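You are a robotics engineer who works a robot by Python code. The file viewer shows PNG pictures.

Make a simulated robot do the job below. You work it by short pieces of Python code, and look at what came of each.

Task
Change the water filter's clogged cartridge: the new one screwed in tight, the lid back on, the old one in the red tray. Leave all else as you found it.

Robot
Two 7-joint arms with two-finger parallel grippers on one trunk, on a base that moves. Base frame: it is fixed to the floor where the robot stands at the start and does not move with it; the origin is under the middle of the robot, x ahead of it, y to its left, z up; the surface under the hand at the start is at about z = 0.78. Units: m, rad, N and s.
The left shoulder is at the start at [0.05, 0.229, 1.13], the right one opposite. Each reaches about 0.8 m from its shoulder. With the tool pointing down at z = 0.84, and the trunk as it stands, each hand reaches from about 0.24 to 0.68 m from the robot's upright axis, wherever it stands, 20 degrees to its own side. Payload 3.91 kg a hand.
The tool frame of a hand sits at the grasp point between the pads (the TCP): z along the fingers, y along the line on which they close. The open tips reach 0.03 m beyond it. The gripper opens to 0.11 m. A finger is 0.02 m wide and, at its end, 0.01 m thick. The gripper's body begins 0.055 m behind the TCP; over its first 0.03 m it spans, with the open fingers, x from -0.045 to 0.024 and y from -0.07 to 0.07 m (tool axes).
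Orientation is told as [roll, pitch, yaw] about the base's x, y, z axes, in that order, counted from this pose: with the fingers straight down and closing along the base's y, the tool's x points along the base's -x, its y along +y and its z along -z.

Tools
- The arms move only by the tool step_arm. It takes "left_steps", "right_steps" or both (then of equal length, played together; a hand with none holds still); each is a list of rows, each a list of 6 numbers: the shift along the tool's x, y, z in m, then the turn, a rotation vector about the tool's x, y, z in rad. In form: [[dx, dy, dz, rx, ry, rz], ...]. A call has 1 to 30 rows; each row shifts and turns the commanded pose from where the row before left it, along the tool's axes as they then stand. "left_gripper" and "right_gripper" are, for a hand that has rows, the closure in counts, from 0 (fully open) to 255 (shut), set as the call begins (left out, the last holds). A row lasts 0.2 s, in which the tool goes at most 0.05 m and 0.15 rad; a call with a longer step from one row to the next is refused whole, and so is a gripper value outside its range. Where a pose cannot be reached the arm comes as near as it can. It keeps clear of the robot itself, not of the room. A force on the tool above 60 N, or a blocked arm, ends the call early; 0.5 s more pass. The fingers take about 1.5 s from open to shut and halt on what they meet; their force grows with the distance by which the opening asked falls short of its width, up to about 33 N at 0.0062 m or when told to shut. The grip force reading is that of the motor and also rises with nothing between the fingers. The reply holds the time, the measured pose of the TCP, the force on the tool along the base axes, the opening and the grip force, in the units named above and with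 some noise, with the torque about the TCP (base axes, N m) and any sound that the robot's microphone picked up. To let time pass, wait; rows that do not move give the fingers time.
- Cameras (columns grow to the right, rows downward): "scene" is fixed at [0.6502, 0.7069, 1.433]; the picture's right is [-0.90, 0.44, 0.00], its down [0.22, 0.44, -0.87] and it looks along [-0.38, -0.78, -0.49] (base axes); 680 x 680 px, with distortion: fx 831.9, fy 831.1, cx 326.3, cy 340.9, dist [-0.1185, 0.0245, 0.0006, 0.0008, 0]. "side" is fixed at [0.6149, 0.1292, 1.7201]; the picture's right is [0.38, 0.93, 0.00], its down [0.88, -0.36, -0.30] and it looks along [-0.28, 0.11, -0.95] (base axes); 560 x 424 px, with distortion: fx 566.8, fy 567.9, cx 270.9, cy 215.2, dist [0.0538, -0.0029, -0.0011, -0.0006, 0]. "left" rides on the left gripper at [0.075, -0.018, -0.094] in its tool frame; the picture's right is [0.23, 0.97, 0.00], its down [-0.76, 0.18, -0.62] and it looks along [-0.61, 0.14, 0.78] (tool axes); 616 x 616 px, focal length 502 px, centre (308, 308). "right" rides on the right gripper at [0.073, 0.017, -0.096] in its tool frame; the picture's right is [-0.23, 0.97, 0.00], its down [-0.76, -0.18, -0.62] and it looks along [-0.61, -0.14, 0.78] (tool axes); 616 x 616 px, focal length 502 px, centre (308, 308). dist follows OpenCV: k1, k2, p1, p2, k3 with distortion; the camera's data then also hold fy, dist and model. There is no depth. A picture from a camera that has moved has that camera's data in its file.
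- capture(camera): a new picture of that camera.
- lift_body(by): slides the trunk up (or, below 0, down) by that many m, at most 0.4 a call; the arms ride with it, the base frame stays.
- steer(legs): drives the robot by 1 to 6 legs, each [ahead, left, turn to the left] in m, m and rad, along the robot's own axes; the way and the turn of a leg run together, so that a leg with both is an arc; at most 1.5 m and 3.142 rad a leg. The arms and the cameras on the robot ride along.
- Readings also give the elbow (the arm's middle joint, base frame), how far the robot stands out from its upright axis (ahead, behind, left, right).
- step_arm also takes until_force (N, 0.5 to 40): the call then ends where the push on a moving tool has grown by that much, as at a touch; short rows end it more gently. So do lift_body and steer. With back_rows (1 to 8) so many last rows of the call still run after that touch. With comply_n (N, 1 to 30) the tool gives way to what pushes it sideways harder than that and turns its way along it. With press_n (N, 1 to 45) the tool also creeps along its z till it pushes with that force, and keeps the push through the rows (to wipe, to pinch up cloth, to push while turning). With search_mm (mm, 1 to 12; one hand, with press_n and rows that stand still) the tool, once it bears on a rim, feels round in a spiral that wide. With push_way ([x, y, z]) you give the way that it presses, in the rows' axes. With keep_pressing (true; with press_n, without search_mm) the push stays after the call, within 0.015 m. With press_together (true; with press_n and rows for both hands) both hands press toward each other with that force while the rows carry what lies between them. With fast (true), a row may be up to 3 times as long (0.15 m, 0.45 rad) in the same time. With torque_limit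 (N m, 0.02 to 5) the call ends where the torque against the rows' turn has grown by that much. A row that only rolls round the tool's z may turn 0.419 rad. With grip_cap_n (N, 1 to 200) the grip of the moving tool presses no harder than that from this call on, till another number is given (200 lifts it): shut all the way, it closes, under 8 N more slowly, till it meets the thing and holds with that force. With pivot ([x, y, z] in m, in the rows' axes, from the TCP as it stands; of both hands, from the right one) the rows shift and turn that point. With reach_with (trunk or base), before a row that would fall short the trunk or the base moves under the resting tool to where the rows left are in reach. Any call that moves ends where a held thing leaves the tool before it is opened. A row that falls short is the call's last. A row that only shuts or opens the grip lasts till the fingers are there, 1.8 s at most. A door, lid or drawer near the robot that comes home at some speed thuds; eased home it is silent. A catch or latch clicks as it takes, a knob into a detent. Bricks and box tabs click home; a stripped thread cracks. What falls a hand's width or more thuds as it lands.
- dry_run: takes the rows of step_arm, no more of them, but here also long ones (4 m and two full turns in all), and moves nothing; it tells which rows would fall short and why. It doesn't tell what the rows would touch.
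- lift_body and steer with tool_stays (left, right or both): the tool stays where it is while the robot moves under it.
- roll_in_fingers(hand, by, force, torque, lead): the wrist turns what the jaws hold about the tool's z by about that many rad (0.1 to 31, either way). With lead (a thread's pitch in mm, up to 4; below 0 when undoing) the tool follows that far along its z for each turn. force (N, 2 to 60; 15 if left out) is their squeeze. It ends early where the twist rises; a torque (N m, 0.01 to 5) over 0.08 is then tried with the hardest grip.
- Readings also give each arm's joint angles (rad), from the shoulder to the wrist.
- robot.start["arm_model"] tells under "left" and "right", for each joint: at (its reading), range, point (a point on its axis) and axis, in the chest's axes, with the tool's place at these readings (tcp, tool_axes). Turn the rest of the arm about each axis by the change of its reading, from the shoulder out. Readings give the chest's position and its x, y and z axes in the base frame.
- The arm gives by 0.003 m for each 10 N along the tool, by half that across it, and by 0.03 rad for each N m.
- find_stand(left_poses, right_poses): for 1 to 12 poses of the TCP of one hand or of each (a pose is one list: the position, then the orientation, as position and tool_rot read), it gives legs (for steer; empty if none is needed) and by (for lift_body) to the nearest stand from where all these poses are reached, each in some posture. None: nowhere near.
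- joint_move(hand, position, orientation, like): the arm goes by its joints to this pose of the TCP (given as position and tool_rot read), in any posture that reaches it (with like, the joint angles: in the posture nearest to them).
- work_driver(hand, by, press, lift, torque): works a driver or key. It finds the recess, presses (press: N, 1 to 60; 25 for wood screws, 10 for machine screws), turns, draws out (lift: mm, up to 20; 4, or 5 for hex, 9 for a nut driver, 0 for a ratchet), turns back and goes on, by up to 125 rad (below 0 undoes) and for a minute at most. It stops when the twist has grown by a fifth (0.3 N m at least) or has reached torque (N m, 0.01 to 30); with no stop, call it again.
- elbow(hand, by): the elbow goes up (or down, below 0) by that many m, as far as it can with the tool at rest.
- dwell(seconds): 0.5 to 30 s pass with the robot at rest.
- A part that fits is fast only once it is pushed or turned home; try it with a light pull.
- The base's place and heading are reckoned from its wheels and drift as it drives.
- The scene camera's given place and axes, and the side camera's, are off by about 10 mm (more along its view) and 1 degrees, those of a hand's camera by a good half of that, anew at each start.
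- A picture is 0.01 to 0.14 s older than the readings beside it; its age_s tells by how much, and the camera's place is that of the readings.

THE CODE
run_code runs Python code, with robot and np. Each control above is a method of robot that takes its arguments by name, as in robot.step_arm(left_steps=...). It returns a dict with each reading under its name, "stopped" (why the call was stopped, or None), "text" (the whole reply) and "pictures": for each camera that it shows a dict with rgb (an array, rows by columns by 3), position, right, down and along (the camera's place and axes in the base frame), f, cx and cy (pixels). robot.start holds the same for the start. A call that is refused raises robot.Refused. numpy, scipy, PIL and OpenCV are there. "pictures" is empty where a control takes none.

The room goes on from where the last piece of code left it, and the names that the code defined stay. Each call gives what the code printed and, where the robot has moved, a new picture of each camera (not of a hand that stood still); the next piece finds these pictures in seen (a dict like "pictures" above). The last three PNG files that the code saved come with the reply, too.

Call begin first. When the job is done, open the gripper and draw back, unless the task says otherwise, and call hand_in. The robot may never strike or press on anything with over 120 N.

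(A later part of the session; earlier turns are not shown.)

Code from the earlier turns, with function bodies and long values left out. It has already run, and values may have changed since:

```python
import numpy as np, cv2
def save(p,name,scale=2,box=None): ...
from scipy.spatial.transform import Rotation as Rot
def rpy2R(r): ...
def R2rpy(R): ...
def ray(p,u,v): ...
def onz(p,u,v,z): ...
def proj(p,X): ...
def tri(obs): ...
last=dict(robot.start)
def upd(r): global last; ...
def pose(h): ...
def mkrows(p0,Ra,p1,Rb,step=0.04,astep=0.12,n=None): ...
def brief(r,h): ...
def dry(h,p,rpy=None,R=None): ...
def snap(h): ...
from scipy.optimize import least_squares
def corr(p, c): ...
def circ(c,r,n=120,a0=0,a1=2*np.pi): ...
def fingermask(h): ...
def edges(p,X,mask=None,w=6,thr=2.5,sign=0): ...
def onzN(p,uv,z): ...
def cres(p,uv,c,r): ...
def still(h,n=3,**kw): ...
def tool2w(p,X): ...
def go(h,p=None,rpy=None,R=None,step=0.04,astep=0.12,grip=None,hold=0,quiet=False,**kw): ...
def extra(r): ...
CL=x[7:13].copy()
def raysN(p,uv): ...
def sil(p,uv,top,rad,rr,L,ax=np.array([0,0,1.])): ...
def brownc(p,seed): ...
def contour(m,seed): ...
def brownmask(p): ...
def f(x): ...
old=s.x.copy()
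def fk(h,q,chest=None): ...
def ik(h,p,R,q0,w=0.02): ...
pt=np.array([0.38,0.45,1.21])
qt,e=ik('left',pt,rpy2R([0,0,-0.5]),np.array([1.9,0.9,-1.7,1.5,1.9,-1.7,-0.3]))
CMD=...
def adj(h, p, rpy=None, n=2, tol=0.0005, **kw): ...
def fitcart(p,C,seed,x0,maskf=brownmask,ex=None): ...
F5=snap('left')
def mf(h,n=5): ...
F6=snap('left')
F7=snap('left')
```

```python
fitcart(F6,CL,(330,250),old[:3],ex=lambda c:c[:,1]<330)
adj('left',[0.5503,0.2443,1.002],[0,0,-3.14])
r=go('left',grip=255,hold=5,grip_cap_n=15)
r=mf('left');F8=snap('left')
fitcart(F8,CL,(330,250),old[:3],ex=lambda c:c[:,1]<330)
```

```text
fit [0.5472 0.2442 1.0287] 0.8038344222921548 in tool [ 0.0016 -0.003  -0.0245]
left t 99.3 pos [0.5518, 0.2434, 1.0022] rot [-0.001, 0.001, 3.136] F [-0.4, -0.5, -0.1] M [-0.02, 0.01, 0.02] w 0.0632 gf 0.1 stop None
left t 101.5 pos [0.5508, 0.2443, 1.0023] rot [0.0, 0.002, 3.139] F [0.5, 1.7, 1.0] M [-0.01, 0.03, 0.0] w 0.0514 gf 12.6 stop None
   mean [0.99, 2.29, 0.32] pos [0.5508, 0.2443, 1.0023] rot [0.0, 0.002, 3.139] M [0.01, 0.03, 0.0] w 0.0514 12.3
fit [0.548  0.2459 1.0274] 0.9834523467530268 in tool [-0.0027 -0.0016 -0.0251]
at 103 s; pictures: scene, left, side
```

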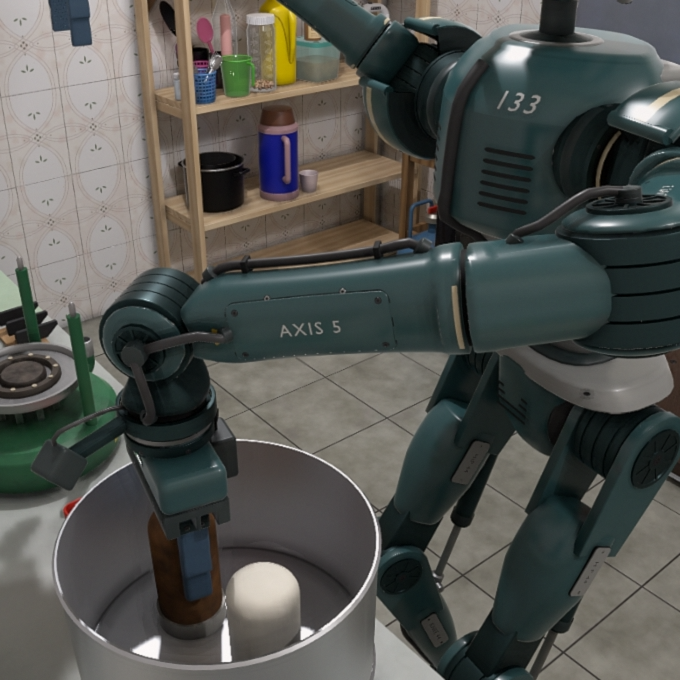

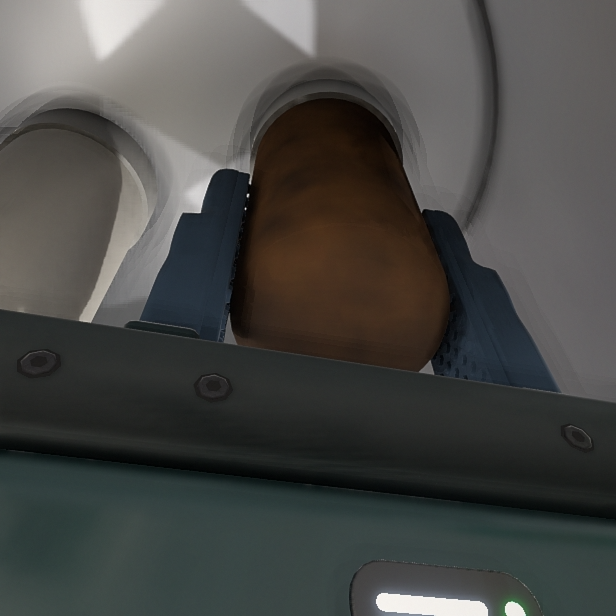

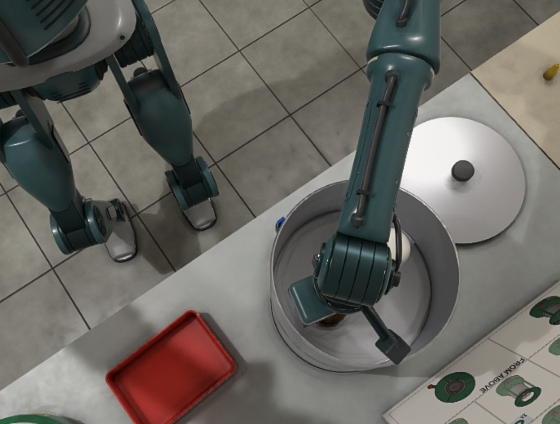

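```python
r=go('left',grip=112,hold=2,quiet=True)
r=upd(robot.step_arm(left_steps=[[-0.001,0,0,0,0,0],[0]*6,[0]*6]));brief(r,'left')
r=upd(robot.step_arm(left_steps=[[0]*6]*5,left_gripper=255,grip_cap_n=200));brief(r,'left')
r=mf('left',3)
S0=robot.capture(camera='side')['pictures']['side'];C0=robot.capture(camera='scene')['pictures']['scene']
OLDGRIP=snap('left')
for i in range(4):
    r=upd(robot.step_arm(left_steps=[[0,0,0,0,0,-0.025]]*2,torque_limit=1.2));brief(r,'left');extra(r)
    if r['stopped']: break
S1=robot.capture(camera='side')['pictures']['side'];C1=robot.capture(camera='scene')['pictures']['scene']
def diff(a,b): return np.clip(128+2*(a['rgb'].astype(int)-b['rgb'].astype(int)),0,255).astype(np.uint8)
save(diff(S1,S0),'a.png',2);save(diff(C1,C0)[380:,:450],'b.png',2)
```

```text
left t 104.3 pos [0.5494, 0.2431, 1.0017] rot [0.0, 0.002, 3.139] F [-0.7, 0.2, -0.2] M [-0.01, -0.01, -0.03] w 0.0619 gf 0.1 stop None
left t 105.9 pos [0.5511, 0.2447, 1.0023] rot [-0.002, 0.002, 3.139] F [1.4, 2.3, 0.0] M [0.01, 0.0, -0.01] w 0.0509 gf 32.6 stop None
   mean [1.21, 2.41, 0.0] pos [0.5511, 0.2447, 1.0023] rot [-0.002, 0.002, 3.139] M [0.01, 0.03, -0.03] w 0.0509 32.4
left t 107.3 pos [0.5511, 0.2447, 1.0023] rot [-0.003, 0.003, -3.108] F [1.2, 2.1, -0.3] M [-0.01, 0.01, -0.27] w 0.0509 gf 32.3 stop None
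left t 108.0 pos [0.5511, 0.2447, 1.0024] rot [-0.001, 0.003, -3.056] F [1.7, 2.8, 1.0] M [0.0, 0.06, -0.28] w 0.0509 gf 32.9 stop None
left t 108.8 pos [0.5511, 0.2448, 1.0024] rot [-0.001, 0.004, -3.006] F [1.9, 2.5, 0.1] M [-0.01, 0.04, -0.31] w 0.0509 gf 32.7 stop None
left t 109.5 pos [0.5511, 0.2448, 1.0024] rot [-0.002, 0.001, -2.954] F [1.9, 1.6, 0.3] M [-0.03, 0.01, -0.27] w 0.0509 gf 33.3 stop None
at 109 s; pictures: scene, left, side, a.png, b.png
```

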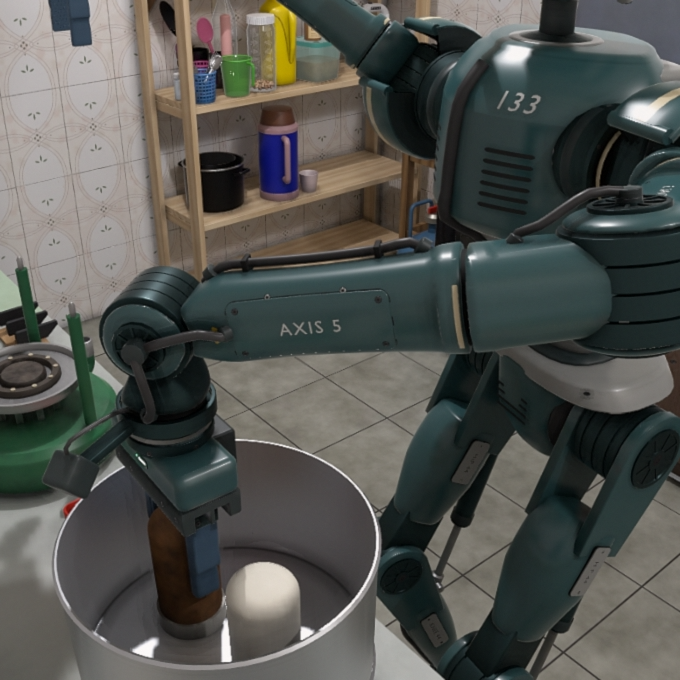

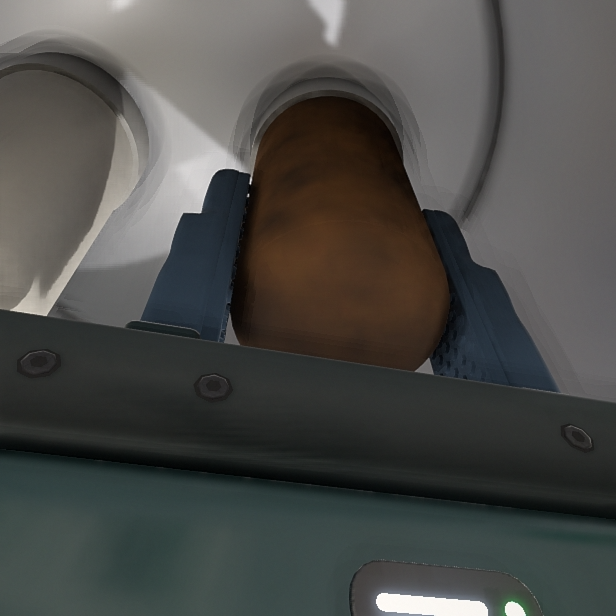

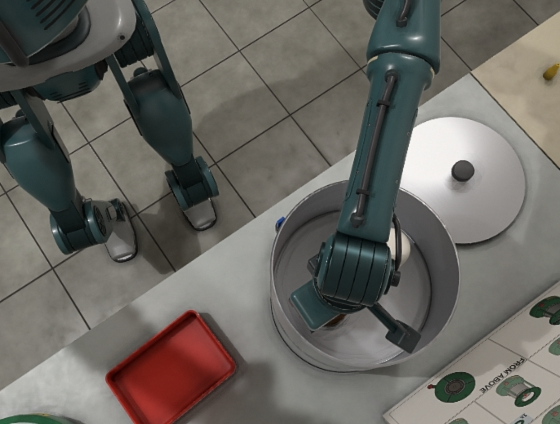

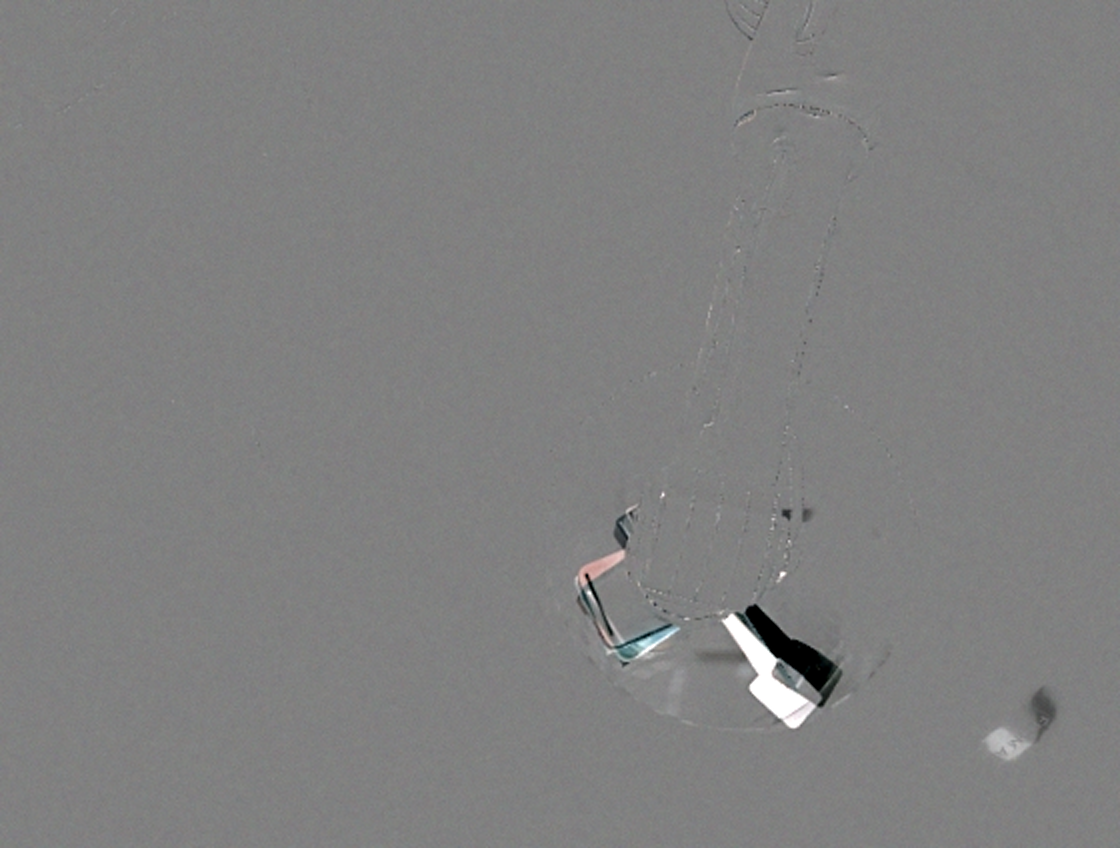

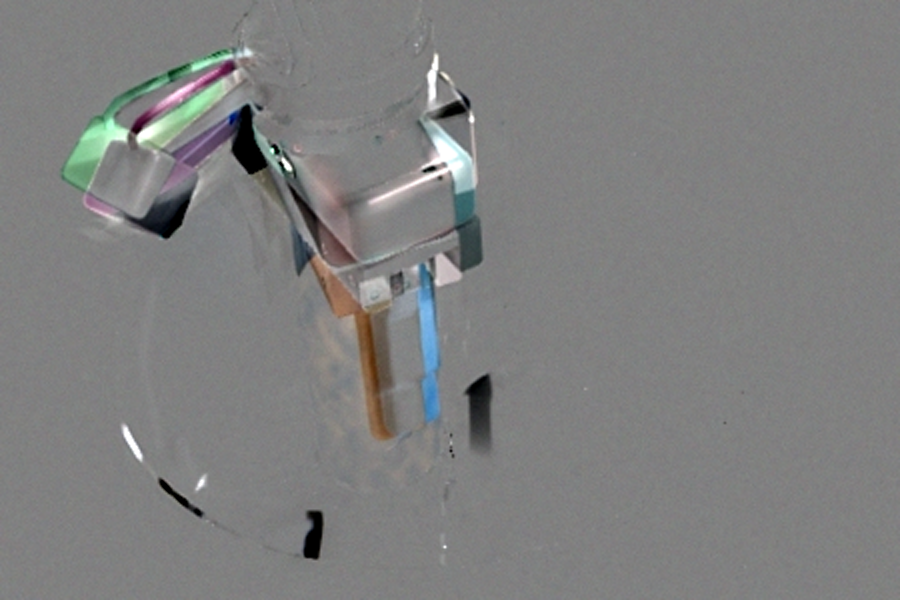

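```python
log=[]
def turnstep(h,da,fz_target,k=0.00010,kz=0.0002,tl=1.2,lead=0.003,n=3):
    F=np.array(last.get(h+'_mean force') or last[h+'_force'],float);p0,Ra=pose(h)
    d=np.r_[np.clip(F[:2]*k,-.001,.001),np.clip((F[2]-fz_target)*kz,-.0012,.0012)+da/(2*np.pi)*lead]
    d[:2]*=(np.abs(F[:2])>1.0)
    rows=[];R=Ra.copy()
    for i in range(n):
        rows.append(list(map(float,R.T@d/n))+[0,0,float(-da/n)]);R=R@Rot.from_rotvec([0,0,-da/n]).as_matrix()
    last.pop(h+'_mean force',None)
    r=upd(robot.step_arm(**{h+'_steps':rows+[[0.]*6]*3},torque_limit=tl))
    print('yaw %.2f'%r[h+'_tool_rot'][2],r[h+'_tool_rot'][:2],'pos',r[h+'_position'],'F',r.get(h+'_mean force',r[h+'_force']),'M',r[h+'_moment'],'w',r[h+'_gripper_width'],r['stopped'] or '');extra(r)
    log.append((r[h+'_tool_rot'][2],r[h+'_position'],r[h+'_moment']))
    return r
last.pop('left_mean force',None)
for i in range(9):
    r=turnstep('left',0.3,-2.5)
    if r['stopped'] or np.linalg.norm(r['left_force'])>12: break
```

```text
yaw -2.65 [-0.003, 0.002] pos [0.5511, 0.2448, 1.0025] F [-2.34, 1.78, -1.84] M [-0.04, -0.03, -0.03] w 0.0509 
yaw -2.35 [-0.001, 0.001] pos [0.5511, 0.2448, 1.0026] F [-2.35, 1.66, -1.78] M [0.02, -0.05, -0.01] w 0.0509 
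yaw -2.04 [-0.001, 0.002] pos [0.5511, 0.2448, 1.0026] F [1.16, 2.28, -2.33] M [-0.01, -0.01, -0.05] w 0.0509 
yaw -1.74 [-0.002, 0.001] pos [0.5511, 0.2448, 1.0027] F [1.04, 2.52, -2.77] M [0.0, -0.02, -0.07] w 0.0509 
yaw -1.45 [-0.003, 0.001] pos [0.5511, 0.2448, 1.0028] F [-0.01, 1.33, -2.42] M [0.03, -0.01, 0.03] w 0.0509 
yaw -1.15 [-0.002, 0.001] pos [0.5499, 0.244, 1.0037] F [1.51, -1.0, -2.98] M [-0.03, 0.01, -0.02] w 0.0509 
yaw -0.84 [-0.001, 0.001] pos [0.5499, 0.244, 1.0038] F [-0.57, -0.12, -2.94] M [0.02, -0.02, -0.01] w 0.0509 
yaw -0.54 [-0.002, 0.002] pos [0.5499, 0.244, 1.0039] F [-0.93, -0.11, -2.53] M [-0.02, -0.02, -0.01] w 0.0509 
yaw -0.24 [-0.002, 0.002] pos [0.5499, 0.244, 1.0039] F [-0.65, -0.35, -2.59] M [-0.03, -0.04, 0.03] w 0.0509
at 121 s; pictures: scene, left, side
```

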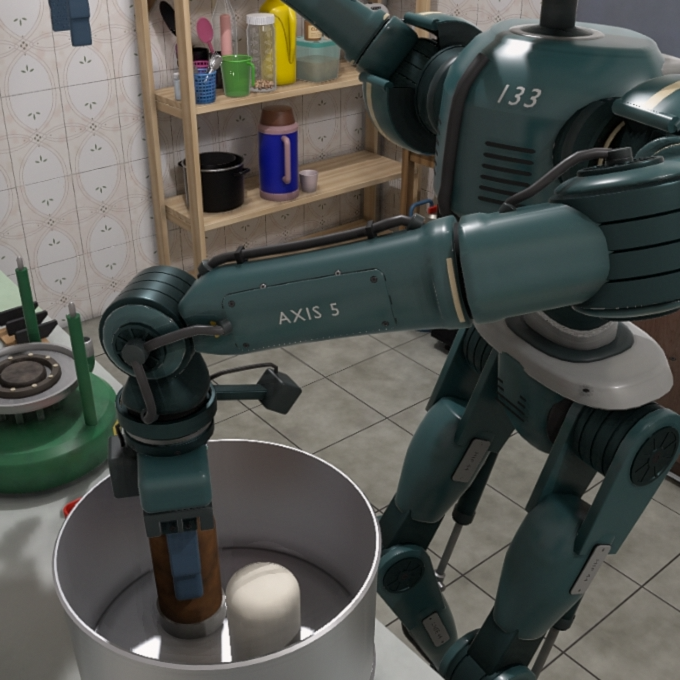

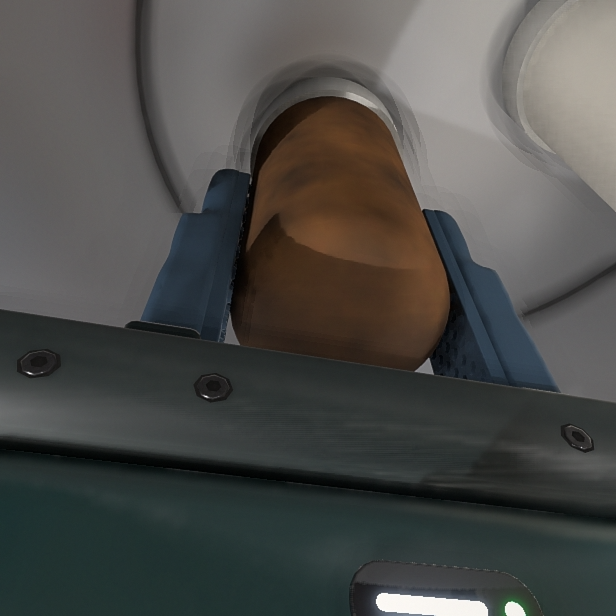

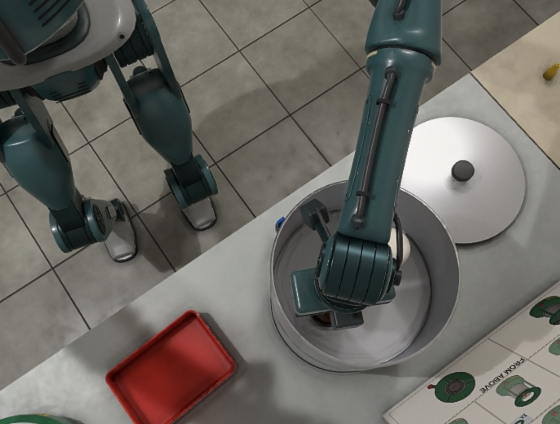

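```python
for i in range(8):
    r=turnstep('left',0.3,-4)
    if r['stopped'] or np.linalg.norm(r['left_force'])>12 or r['left_position'][2]>1.011: break
print(r['text'])
```

```text
yaw 0.06 [-0.003, 0.003] pos [0.5499, 0.2439, 1.004] F [-0.17, -0.73, -2.22] M [0.02, 0.01, 0.04] w 0.0509 
yaw 0.36 [-0.002, 0.002] pos [0.5499, 0.2439, 1.0041] F [-1.9, -0.21, -5.6] M [-0.03, 0.01, -0.01] w 0.0509 
yaw 0.66 [-0.001, 0.001] pos [0.5499, 0.2439, 1.0042] F [-1.09, -0.09, -5.44] M [0.02, -0.01, 0.04] w 0.0509 
yaw 0.96 [-0.003, 0.001] pos [0.55, 0.2447, 1.003] F [-1.73, -0.67, -5.64] M [-0.02, -0.01, 0.03] w 0.0509 
yaw 1.25 [-0.001, 0.0] pos [0.55, 0.2447, 1.0031] F [-1.13, -0.35, -3.21] M [0.04, -0.02, 0.01] w 0.0509 
yaw 1.56 [-0.002, 0.004] pos [0.55, 0.2447, 1.0032] F [0.26, -1.01, -5.11] M [0.08, -0.05, -0.01] w 0.0509 
yaw 1.85 [-0.003, 0.003] pos [0.55, 0.2447, 1.0032] F [2.21, -1.81, -2.62] M [0.04, -0.02, -0.03] w 0.0509 
yaw 2.16 [-0.001, 0.001] pos [0.55, 0.2447, 1.0033] F [2.16, -1.38, -2.93] M [0.03, -0.01, -0.01] w 0.0509 
time: 131.5
left_position: [0.55, 0.2447, 1.0033]
left_tool_rot: [-0.001, 0.001, 2.156]
left_force: [1.5, -2.2, -3.9]
left_mean force: [2.16, -1.38, -2.93]
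left_moment: [0.03, -0.01, -0.01]
left_gripper_width: 0.0509
left_grip_force: 32.4
left_joint angles: [1.922, 0.599, -2.21, 1.361, 1.963, -1.225, 2.756]
left_elbow: [0.3048, 0.393, 1.2882]
right_position: [0.499, -0.2516, 1.333]
right_tool_rot: [0.001, 0.0, -0.001]
right_force: [-0.2, -0.2, -0.7]
right_mean force: [0.18, 0.19, -0.12]
right_moment: [0.01, -0.01, 0.0]
right_gripper_width: 0.1102
right_grip_force: 0.2
right_joint angles: [2.311, 0.541, -1.836, 1.051, -1.077, 1.993, -2.609]
right_elbow: [0.2568, -0.3734, 1.389]
left joints allow a turn about the tool's z of: [5.76, -0.349]
trunk travel left (down, up): [-0.431, 0.072]
robot x, y, heading: [0.0006, -0.0009, 0.007]
stands out: [0.63, 0.295, 0.465, 0.44]
chest position: [-0.0002, 0.0, 1.2085]
chest axes: [[1.0, 0.0, -0.0005], [0.0, 1.0, 0.0001], [0.0005, -0.0001, 1.0]]
at 132 s; pictures: scene, left, side
```

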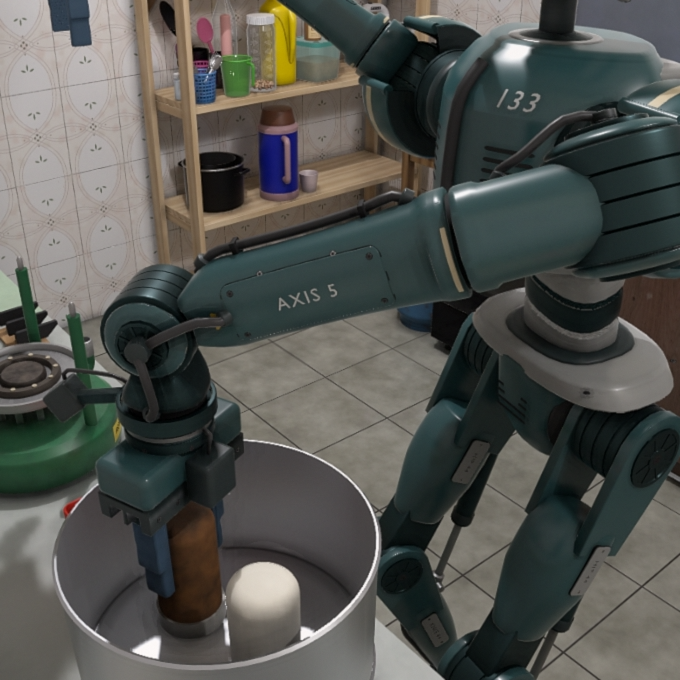

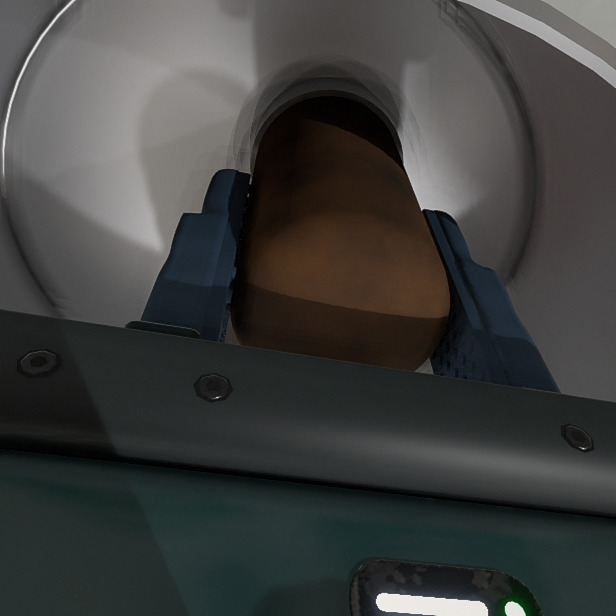

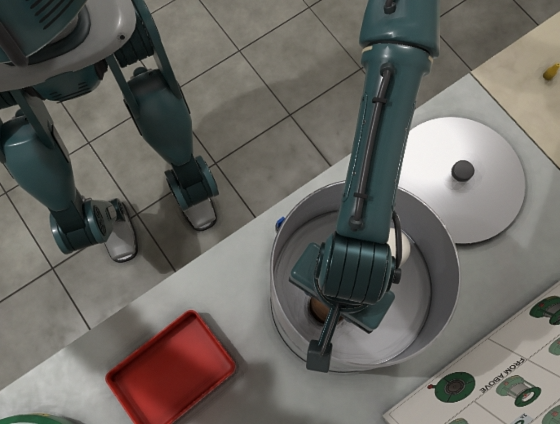

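```python
def regrip(h,back,open_=112):
    r=upd(robot.step_arm(**{h+'_steps':[[0.]*6]*3,h+'_gripper':open_}));brief(r,h);extra(r)
    n=int(np.ceil(abs(back)/0.3))
    r=upd(robot.step_arm(**{h+'_steps':[[0,0,0,0,0,float(back/n)]]*n+[[0.]*6]*2}));brief(r,h);extra(r)
    return r
r=upd(robot.step_arm(left_steps=[[0,0,0.0006,0,0,0],[0]*6]))
r=regrip('left',5.3)
F9=snap('left');fitcart(F9,CL,(330,250),old[:3],ex=lambda c:c[:,1]<330)
```

```text
left t 133.0 pos [0.5499, 0.2455, 1.0061] rot [-0.001, 0.001, 2.156] F [1.4, 0.4, -0.3] M [0.02, -0.01, 0.01] w 0.0619 gf 0.0 stop None
left t 137.1 pos [0.5503, 0.2439, 1.0046] rot [-0.001, 0.003, 3.139] F [0.7, -0.6, 0.7] M [0.02, 0.01, 0.03] w 0.0619 gf 0.1 stop None
fit [0.5486 0.2449 1.0284] 0.6081965037652525 in tool [-0.0016 -0.001  -0.0238]
at 137 s; pictures: scene, left, side
```

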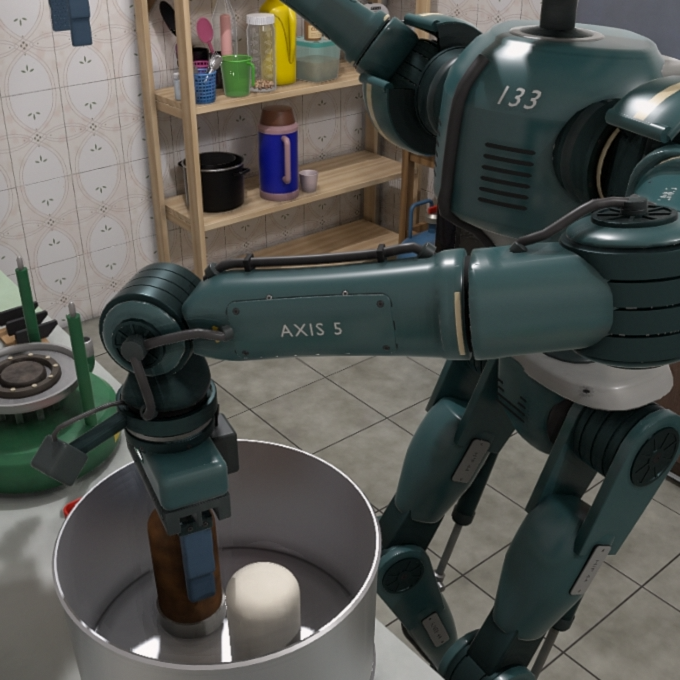

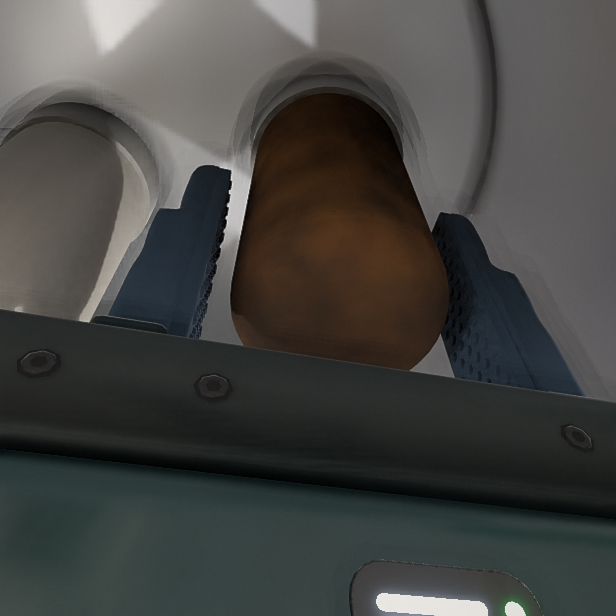

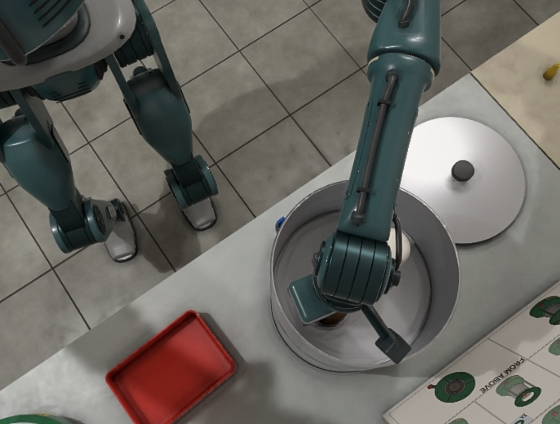

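```python
r=upd(robot.step_arm(left_steps=[[0]*6]*5,left_gripper=255));brief(r,'left')
r=mf('left',3)
z0=r['left_position'][2]
for i in range(17):
    r=turnstep('left',0.3,-5,lead=0.002)
    if r['stopped'] or np.linalg.norm(r['left_force'])>12 or r['left_position'][2]>z0+0.007: break
```

```text
left t 138.7 pos [0.5504, 0.2441, 1.0045] rot [-0.001, 0.003, 3.14] F [0.1, 0.6, 0.1] M [0.0, -0.02, 0.0] w 0.0508 gf 33.0 stop None
   mean [0.0, 0.36, -0.1] pos [0.5504, 0.2441, 1.0045] rot [-0.001, 0.003, 3.14] M [0.04, 0.02, -0.02] w 0.0508 33.0
yaw -2.85 [-0.003, -0.001] pos [0.5504, 0.2439, 1.0046] F [-0.06, -0.5, -2.5] M [-0.01, -0.05, 0.0] w 0.0508 
yaw -2.54 [-0.003, -0.001] pos [0.5505, 0.2438, 1.0047] F [-0.54, -0.52, -2.34] M [-0.02, -0.04, -0.02] w 0.0508 
yaw -2.25 [-0.003, 0.0] pos [0.5506, 0.2437, 1.0047] F [-0.96, -0.73, -4.93] M [0.01, -0.03, -0.01] w 0.0508 
yaw -1.95 [-0.002, -0.001] pos [0.5507, 0.2436, 1.0048] F [-1.13, -0.77, -5.63] M [0.0, -0.03, -0.05] w 0.0508 
yaw -1.64 [-0.002, 0.0] pos [0.5499, 0.2439, 1.0062] F [-1.17, -0.75, -5.89] M [0.01, -0.01, 0.04] w 0.0508 
yaw -1.34 [-0.002, 0.002] pos [0.55, 0.244, 1.0063] F [1.59, -1.32, -5.28] M [0.09, -0.06, 0.03] w 0.0508 
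yaw -1.05 [-0.001, 0.001] pos [0.5501, 0.244, 1.0064] F [-0.69, -0.43, -2.88] M [0.05, -0.01, -0.03] w 0.0508 
yaw -0.75 [-0.001, 0.001] pos [0.5502, 0.2441, 1.0065] F [3.33, 0.26, -4.83] M [-0.01, 0.04, -0.02] w 0.0508 
yaw -0.44 [-0.001, 0.0] pos [0.5503, 0.2442, 1.0065] F [-0.98, -0.49, -5.17] M [0.0, 0.0, 0.01] w 0.0508 
yaw -0.14 [-0.001, -0.001] pos [0.5503, 0.2444, 1.0066] F [-0.66, -0.3, -5.26] M [0.06, -0.04, 0.03] w 0.0508 
yaw 0.16 [-0.003, -0.001] pos [0.5507, 0.2444, 1.0058] F [0.39, 2.47, -3.25] M [0.0, 0.04, 0.0] w 0.0508 
yaw 0.46 [-0.002, 0.0] pos [0.5506, 0.2445, 1.0059] F [0.33, 2.53, -4.64] M [-0.01, 0.0, -0.03] w 0.0508 
yaw 0.76 [-0.002, 0.0] pos [0.5505, 0.2446, 1.006] F [0.28, 2.77, -4.61] M [0.03, 0.0, 0.01] w 0.0508 
yaw 1.06 [-0.004, 0.0] pos [0.551, 0.2449, 1.0061] F [-0.78, -0.57, -8.06] M [0.0, -0.02, 0.07] w 0.0508 
yaw 1.36 [0.0, -0.002] pos [0.5509, 0.2449, 1.0061] F [2.17, -1.67, -5.48] M [-0.01, -0.06, 0.03] w 0.0508 
yaw 1.65 [-0.002, 0.001] pos [0.5508, 0.2449, 1.0062] F [-1.2, -1.01, -5.53] M [-0.02, 0.0, -0.02] w 0.0508 
yaw 1.96 [-0.001, 0.001] pos [0.5506, 0.2448, 1.0063] F [2.91, -0.4, -5.29] M [-0.04, 0.02, -0.05] w 0.0508
at 162 s; pictures: scene, left, side
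```

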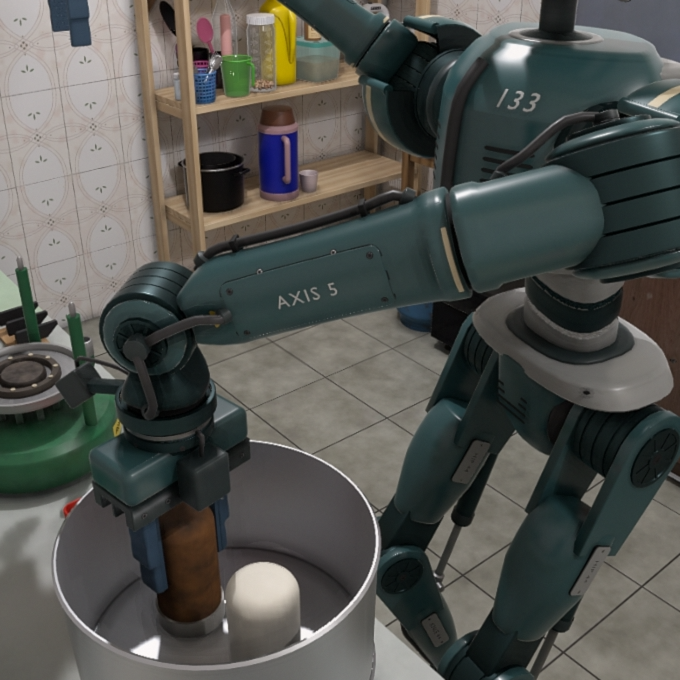

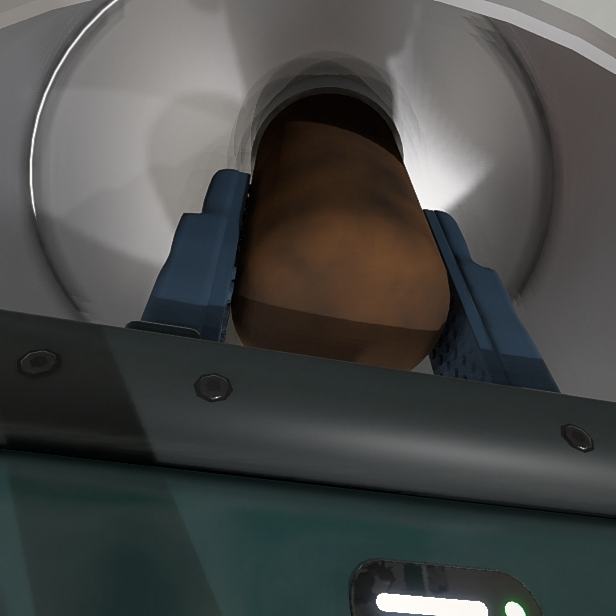

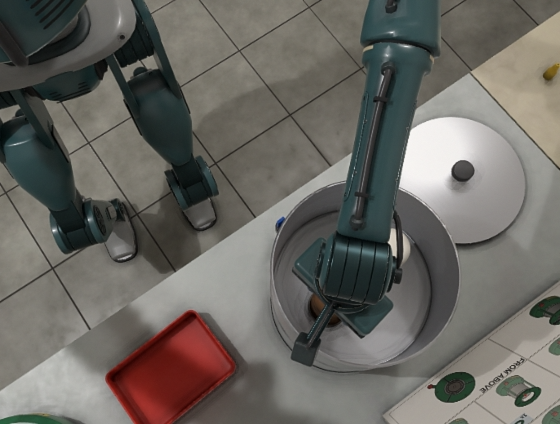

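```python
r=upd(robot.step_arm(left_steps=[[0,0,0.0013,0,0,0],[0]*6]))
r=regrip('left',5.1)
adj('left',[0.5505,0.2443,1.006],None,n=1)
r=upd(robot.step_arm(left_steps=[[0]*6]*5,left_gripper=255));brief(r,'left')
r=mf('left',3)
z0=r['left_position'][2]
for i in range(17):
    r=turnstep('left',0.3,-3.5,lead=0.002)
    if r['stopped'] or np.linalg.norm(r['left_force'])>12 or r['left_position'][2]>z0+0.005: break
S1=robot.capture(camera='side')['pictures']['side']
save(diff(S1,S0)[150:,230:500],'a.png',3)
```

```text
left t 163.0 pos [0.5511, 0.2443, 1.0079] rot [-0.002, 0.0, 1.96] F [-0.3, 0.4, -0.5] M [0.03, 0.0, -0.02] w 0.0619 gf 0.1 stop None
left t 167.0 pos [0.5509, 0.2442, 1.0076] rot [-0.002, 0.002, 3.139] F [-0.9, -1.4, 0.1] M [-0.01, 0.02, 0.02] w 0.0619 gf 0.1 stop None
left t 167.7 pos [0.5489, 0.2455, 1.0049] rot [-0.002, 0.0, 3.142] F [-0.2, -0.1, -0.7] M [-0.01, -0.01, 0.01] w 0.0619 gf 0.0 stop None
left t 169.3 pos [0.5515, 0.2438, 1.0042] rot [-0.002, 0.0, 3.142] F [0.7, -0.2, 0.6] M [-0.01, 0.02, 0.0] w 0.0507 gf 33.3 stop None
   mean [0.49, -0.44, 0.32] pos [0.5515, 0.2438, 1.0042] rot [-0.002, 0.0, 3.142] M [-0.01, 0.03, -0.01] w 0.0507 33.1
yaw -2.84 [-0.001, 0.002] pos [0.5515, 0.2438, 1.0043] F [2.41, -1.12, -0.76] M [0.02, 0.03, -0.03] w 0.0507 
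yaw -2.54 [-0.002, 0.0] pos [0.5516, 0.2437, 1.0044] F [-0.16, -0.81, -0.44] M [0.02, 0.0, 0.04] w 0.0507 
yaw -2.24 [0.0, 0.001] pos [0.5516, 0.2437, 1.0045] F [1.96, -2.38, -3.25] M [0.01, -0.01, -0.04] w 0.0507 
yaw -1.94 [0.001, 0.0] pos [0.5519, 0.2437, 1.0046] F [-0.48, -1.4, -5.34] M [-0.03, -0.1, 0.03] w 0.0507 
yaw -1.64 [-0.001, 0.001] pos [0.5515, 0.245, 1.0074] F [0.63, -1.56, -4.24] M [0.03, -0.02, -0.01] w 0.0507 
yaw -1.34 [-0.001, 0.003] pos [0.5515, 0.245, 1.0074] F [0.19, 0.99, -2.94] M [0.0, -0.04, 0.02] w 0.0507 
yaw -1.04 [-0.001, 0.002] pos [0.5513, 0.2449, 1.0075] F [2.71, 1.38, -3.19] M [0.01, -0.03, 0.01] w 0.0506 
yaw -0.74 [0.0, -0.002] pos [0.5511, 0.2448, 1.0076] F [2.84, 0.91, -3.2] M [-0.15, 0.01, -0.03] w 0.0506 
yaw -0.44 [-0.002, 0.001] pos [0.5514, 0.2449, 1.0077] F [-1.03, -0.62, -5.4] M [-0.02, -0.01, 0.01] w 0.0508 
yaw -0.14 [-0.001, 0.003] pos [0.5513, 0.2448, 1.0078] F [0.44, -0.48, -6.11] M [-0.05, 0.0, 0.01] w 0.0508 
yaw 0.16 [0.0, 0.002] pos [0.5516, 0.2449, 1.0079] F [-1.43, -0.38, -3.37] M [0.04, -0.06, -0.01] w 0.0508 
yaw 0.46 [-0.001, 0.002] pos [0.5533, 0.244, 1.007] F [-0.61, -1.12, -5.81] M [-0.02, 0.0, 0.02] w 0.0508 
yaw 0.76 [0.0, -0.001] pos [0.5533, 0.244, 1.0071] F [0.17, 1.92, -3.18] M [0.08, -0.04, 0.05] w 0.051 
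yaw 1.06 [-0.001, 0.0] pos [0.5532, 0.244, 1.0072] F [0.58, 2.57, -2.9] M [0.01, -0.02, -0.01] w 0.051 
yaw 1.35 [-0.003, 0.002] pos [0.5531, 0.244, 1.0073] F [1.92, 0.07, -3.11] M [-0.03, 0.0, -0.01] w 0.0509 
yaw 1.66 [0.0, 0.002] pos [0.5531, 0.244, 1.0074] F [-1.02, -0.47, -3.36] M [0.02, -0.02, 0.01] w 0.0507 
yaw 1.96 [-0.002, 0.003] pos [0.553, 0.244, 1.0075] F [-1.35, -1.1, -3.26] M [0.02, -0.03, 0.04] w 0.0507
at 193 s; pictures: scene, side, a.png
```

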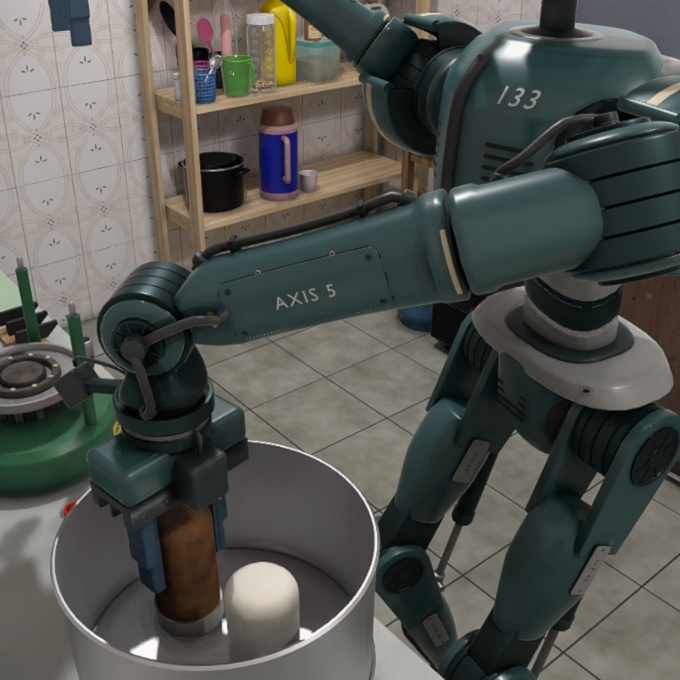

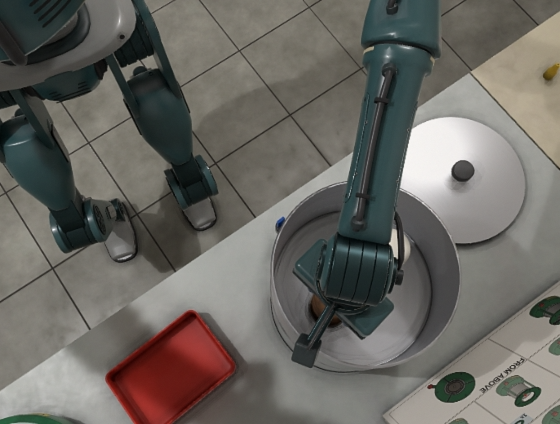

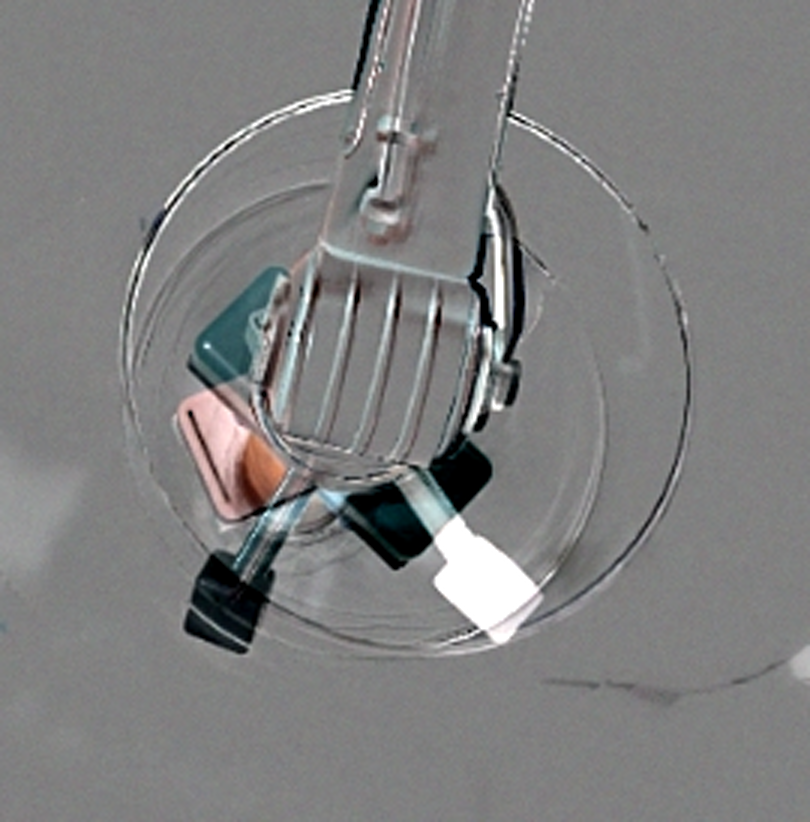

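```python
r=upd(robot.step_arm(left_steps=[[0,0,-0.001,0,0,0]]*5,until_force=4));brief(r,'left');extra(r)
r=mf('left',3)
```

```text
left t 194.0 pos [0.5533, 0.2436, 1.0075] rot [-0.002, 0.001, 1.959] F [-1.9, 0.1, -4.4] M [-0.17, 0.0, -0.03] w 0.0507 gf 32.8 stop stopped in row 5 (left hand): the force on the tool changed by as much as was asked; the commanded pose now lies on the row's line, as far along as the tool got
   mean [-1.71, 0.05, -3.96] pos [0.5533, 0.2436, 1.0075] rot [-0.002, 0.001, 1.959] M [-0.04, -0.01, 0.04] w 0.0507 32.7
at 195 s; pictures: scene, side
```

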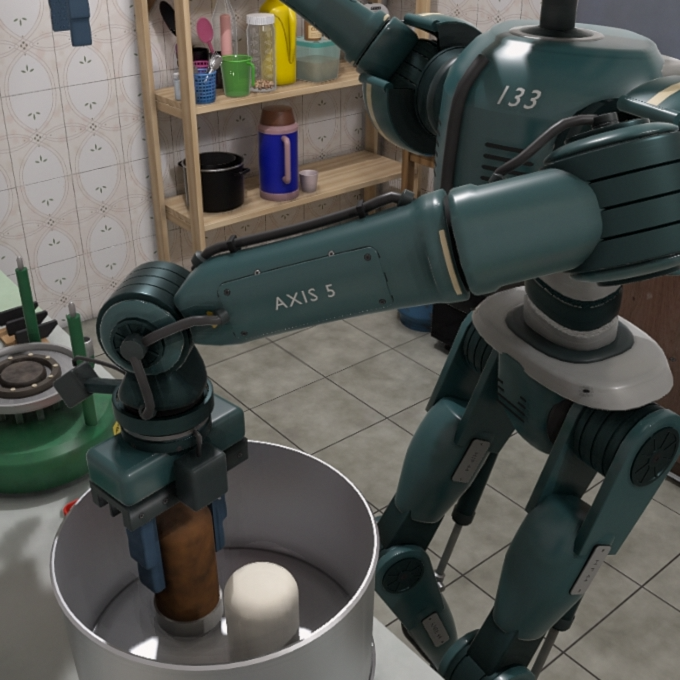

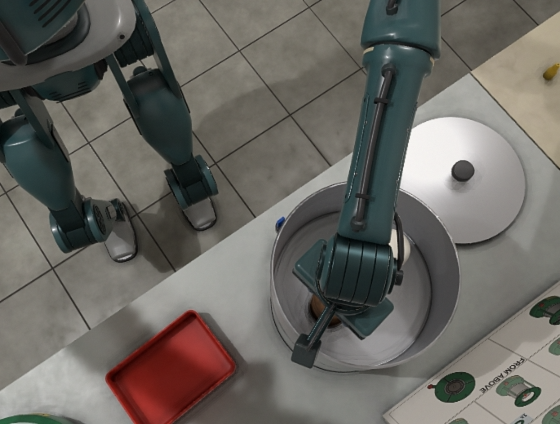

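```python
r=upd(robot.step_arm(left_steps=[[0,0,0.001,0,0,0],[0]*6]))
r=regrip('left',5.1)
F9=snap('left');xx=fitcart(F9,CL,(330,250),old[:3],ex=lambda c:c[:,1]<330)
save(robot.capture(camera='scene')['pictures']['scene'],'a.png',4,(120,480,320,680))
r=upd(robot.step_arm(left_steps=[[0]*6]*5,left_gripper=255));brief(r,'left')
r=mf('left',3)
z0=r['left_position'][2]
for i in range(17):
    r=turnstep('left',0.3,-3.5,lead=0.002)
    if r['stopped'] or np.linalg.norm(r['left_force'])>12 or r['left_position'][2]>z0+0.005: break
```

```text
left t 196.8 pos [0.5529, 0.2443, 1.0068] rot [-0.002, 0.003, 1.959] F [0.4, 1.0, 0.2] M [-0.01, 0.03, -0.04] w 0.0619 gf 0.1 stop None
left t 200.7 pos [0.5529, 0.2438, 1.0068] rot [-0.002, 0.001, 3.138] F [0.9, 0.8, -0.1] M [-0.01, 0.02, 0.02] w 0.0619 gf 0.1 stop None
fit [0.5508 0.2458 1.0328] 0.7270728763201936 in tool [-0.0021 -0.0021 -0.026 ]
left t 202.3 pos [0.5528, 0.2435, 1.0068] rot [-0.002, 0.002, 3.138] F [-0.5, 0.0, -1.0] M [0.0, 0.02, 0.0] w 0.0507 gf 33.0 stop None
   mean [-0.05, -0.25, 0.11] pos [0.5528, 0.2435, 1.0068] rot [-0.002, 0.002, 3.138] M [0.02, -0.02, 0.0] w 0.0507 32.8
yaw -2.84 [-0.002, 0.003] pos [0.5517, 0.2457, 1.0072] F [-0.46, -0.45, 0.05] M [-0.05, -0.06, 0.04] w 0.0507 
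yaw -2.55 [-0.003, 0.001] pos [0.5522, 0.2457, 1.0073] F [-0.89, -1.24, -4.9] M [-0.01, -0.02, 0.03] w 0.0507 
yaw -2.24 [0.001, 0.002] pos [0.5519, 0.2456, 1.0075] F [0.76, -2.01, -4.5] M [-0.05, -0.09, -0.02] w 0.0507 
yaw -1.95 [-0.001, 0.002] pos [0.5518, 0.2454, 1.0074] F [-0.27, -1.94, -3.13] M [0.04, 0.0, 0.01] w 0.0507 
yaw -1.64 [-0.003, 0.002] pos [0.5522, 0.2454, 1.0075] F [-2.0, -3.1, -2.77] M [0.05, -0.05, -0.04] w 0.0507 
yaw -1.35 [-0.003, 0.0] pos [0.5525, 0.2434, 1.0074] F [1.97, -1.63, -2.9] M [0.05, -0.01, 0.02] w 0.0507 
yaw -1.05 [-0.003, 0.001] pos [0.5528, 0.2435, 1.0075] F [-0.23, -1.42, -4.75] M [-0.01, -0.02, 0.06] w 0.0507 
yaw -0.74 [-0.002, 0.002] pos [0.5528, 0.2434, 1.0076] F [1.95, 0.83, -3.53] M [0.01, 0.03, -0.04] w 0.0507 
yaw -0.44 [-0.002, 0.002] pos [0.5522, 0.2432, 1.0077] F [1.16, 2.58, -2.44] M [0.0, -0.04, -0.03] w 0.0507 
yaw -0.15 [-0.003, 0.002] pos [0.5514, 0.2439, 1.0075] F [0.6, -0.69, -5.06] M [0.0, -0.16, -0.03] w 0.0507 
yaw 0.16 [-0.002, 0.001] pos [0.5516, 0.2441, 1.0075] F [0.41, 1.39, -2.91] M [0.01, -0.01, 0.02] w 0.0507 
yaw 0.45 [0.002, -0.002] pos [0.552, 0.245, 1.0091] F [-0.04, 0.03, -2.24] M [0.01, 0.01, 0.04] w 0.0507 
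yaw 0.76 [0.003, 0.0] pos [0.553, 0.2444, 1.0087] F [-0.56, 0.22, -2.52] M [0.06, 0.04, -0.03] w 0.0507 
yaw 1.06 [0.001, -0.004] pos [0.5517, 0.245, 1.0096] F [0.11, 0.22, -2.69] M [0.0, -0.03, 0.0] w 0.0507 
yaw 1.35 [0.003, -0.004] pos [0.5522, 0.245, 1.0093] F [0.1, 0.09, -2.35] M [-0.02, -0.01, 0.01] w 0.0507 
yaw 1.65 [-0.005, 0.001] pos [0.5521, 0.2445, 1.0098] F [-0.06, -0.14, -2.44] M [0.0, -0.01, 0.02] w 0.0507 
yaw 1.96 [-0.002, 0.001] pos [0.5511, 0.2448, 1.0106] F [-0.14, 0.19, -3.02] M [0.0, 0.0, 0.01] w 0.0507
at 226 s; pictures: scene, side, a.png
```

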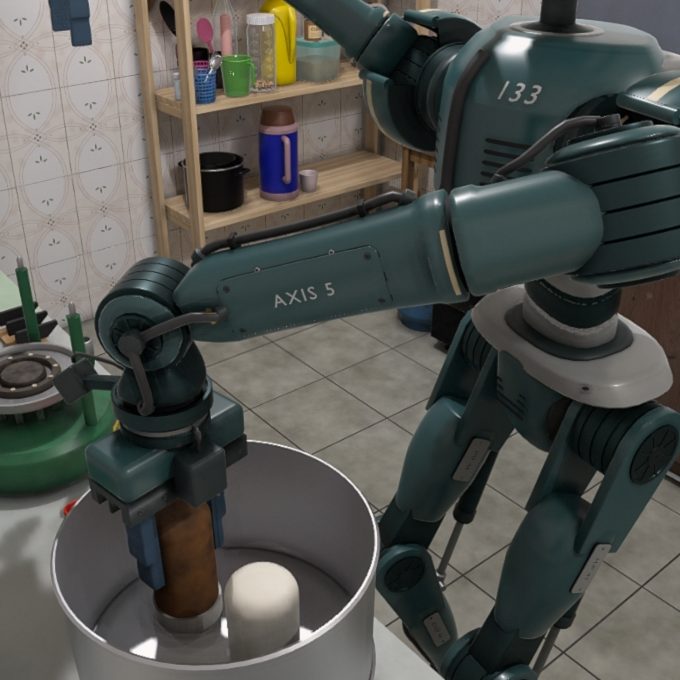

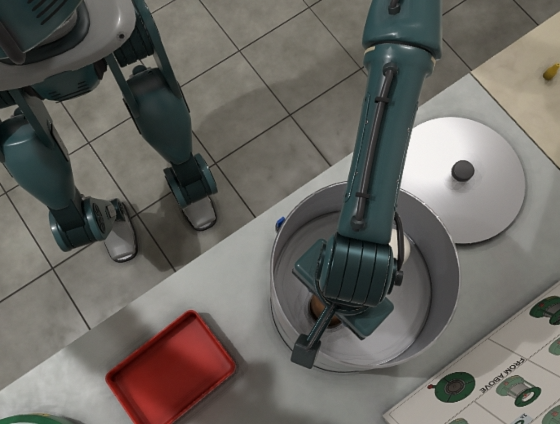

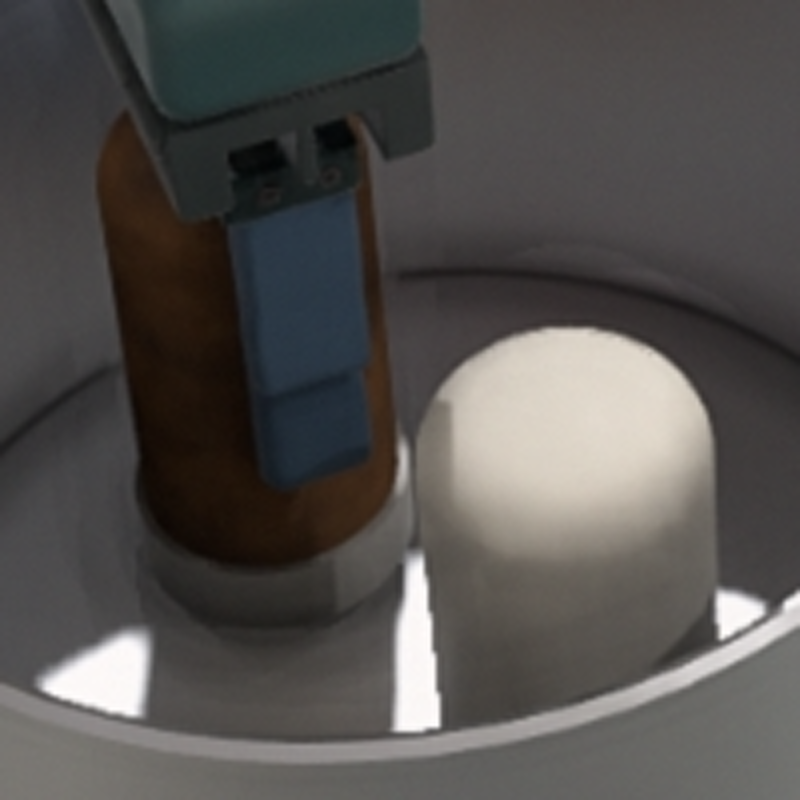

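```python
CMD={}
p0,_=pose('left')
r=upd(robot.step_arm(left_steps=[[0,0,-0.002,0,0,0]]*10,until_force=4));brief(r,'left');extra(r)
if not r['stopped']:
    save(robot.capture(camera='scene')['pictures']['scene'],'a.png',4,(120,480,320,680))
    r=go('left',[p0[0],p0[1],1.09],step=0.008,until_force=5)
    r=go('left',[p0[0],p0[1],1.17],step=0.02,hold=2)
    r=mf('left',3)
    OLDH=robot.capture(camera='scene')['pictures']['scene']
    save(OLDH,'b.png',3,(60,330,380,680))
```

```text
left t 228.8 pos [0.552, 0.2462, 1.0299] rot [-0.001, 0.001, 1.959] F [0.1, -0.1, -3.1] M [0.01, 0.04, -0.01] w 0.0507 gf 32.6 stop None
left t 231.6 pos [0.5498, 0.243, 1.0898] rot [-0.001, -0.001, 1.959] F [-0.3, 0.1, -3.5] M [0.0, 0.02, -0.01] w 0.0507 gf 32.8 stop None
left t 232.9 pos [0.5496, 0.243, 1.1693] rot [-0.001, 0.001, 1.959] F [1.0, 0.4, -3.1] M [-0.01, -0.01, -0.02] w 0.0507 gf 32.0 stop None
   mean [-0.01, 0.17, -2.38] pos [0.5494, 0.2429, 1.1693] rot [-0.002, 0.001, 1.959] M [0.01, -0.04, -0.02] w 0.0507 32.8
at 234 s; pictures: scene, left, side, a.png, b.png
```

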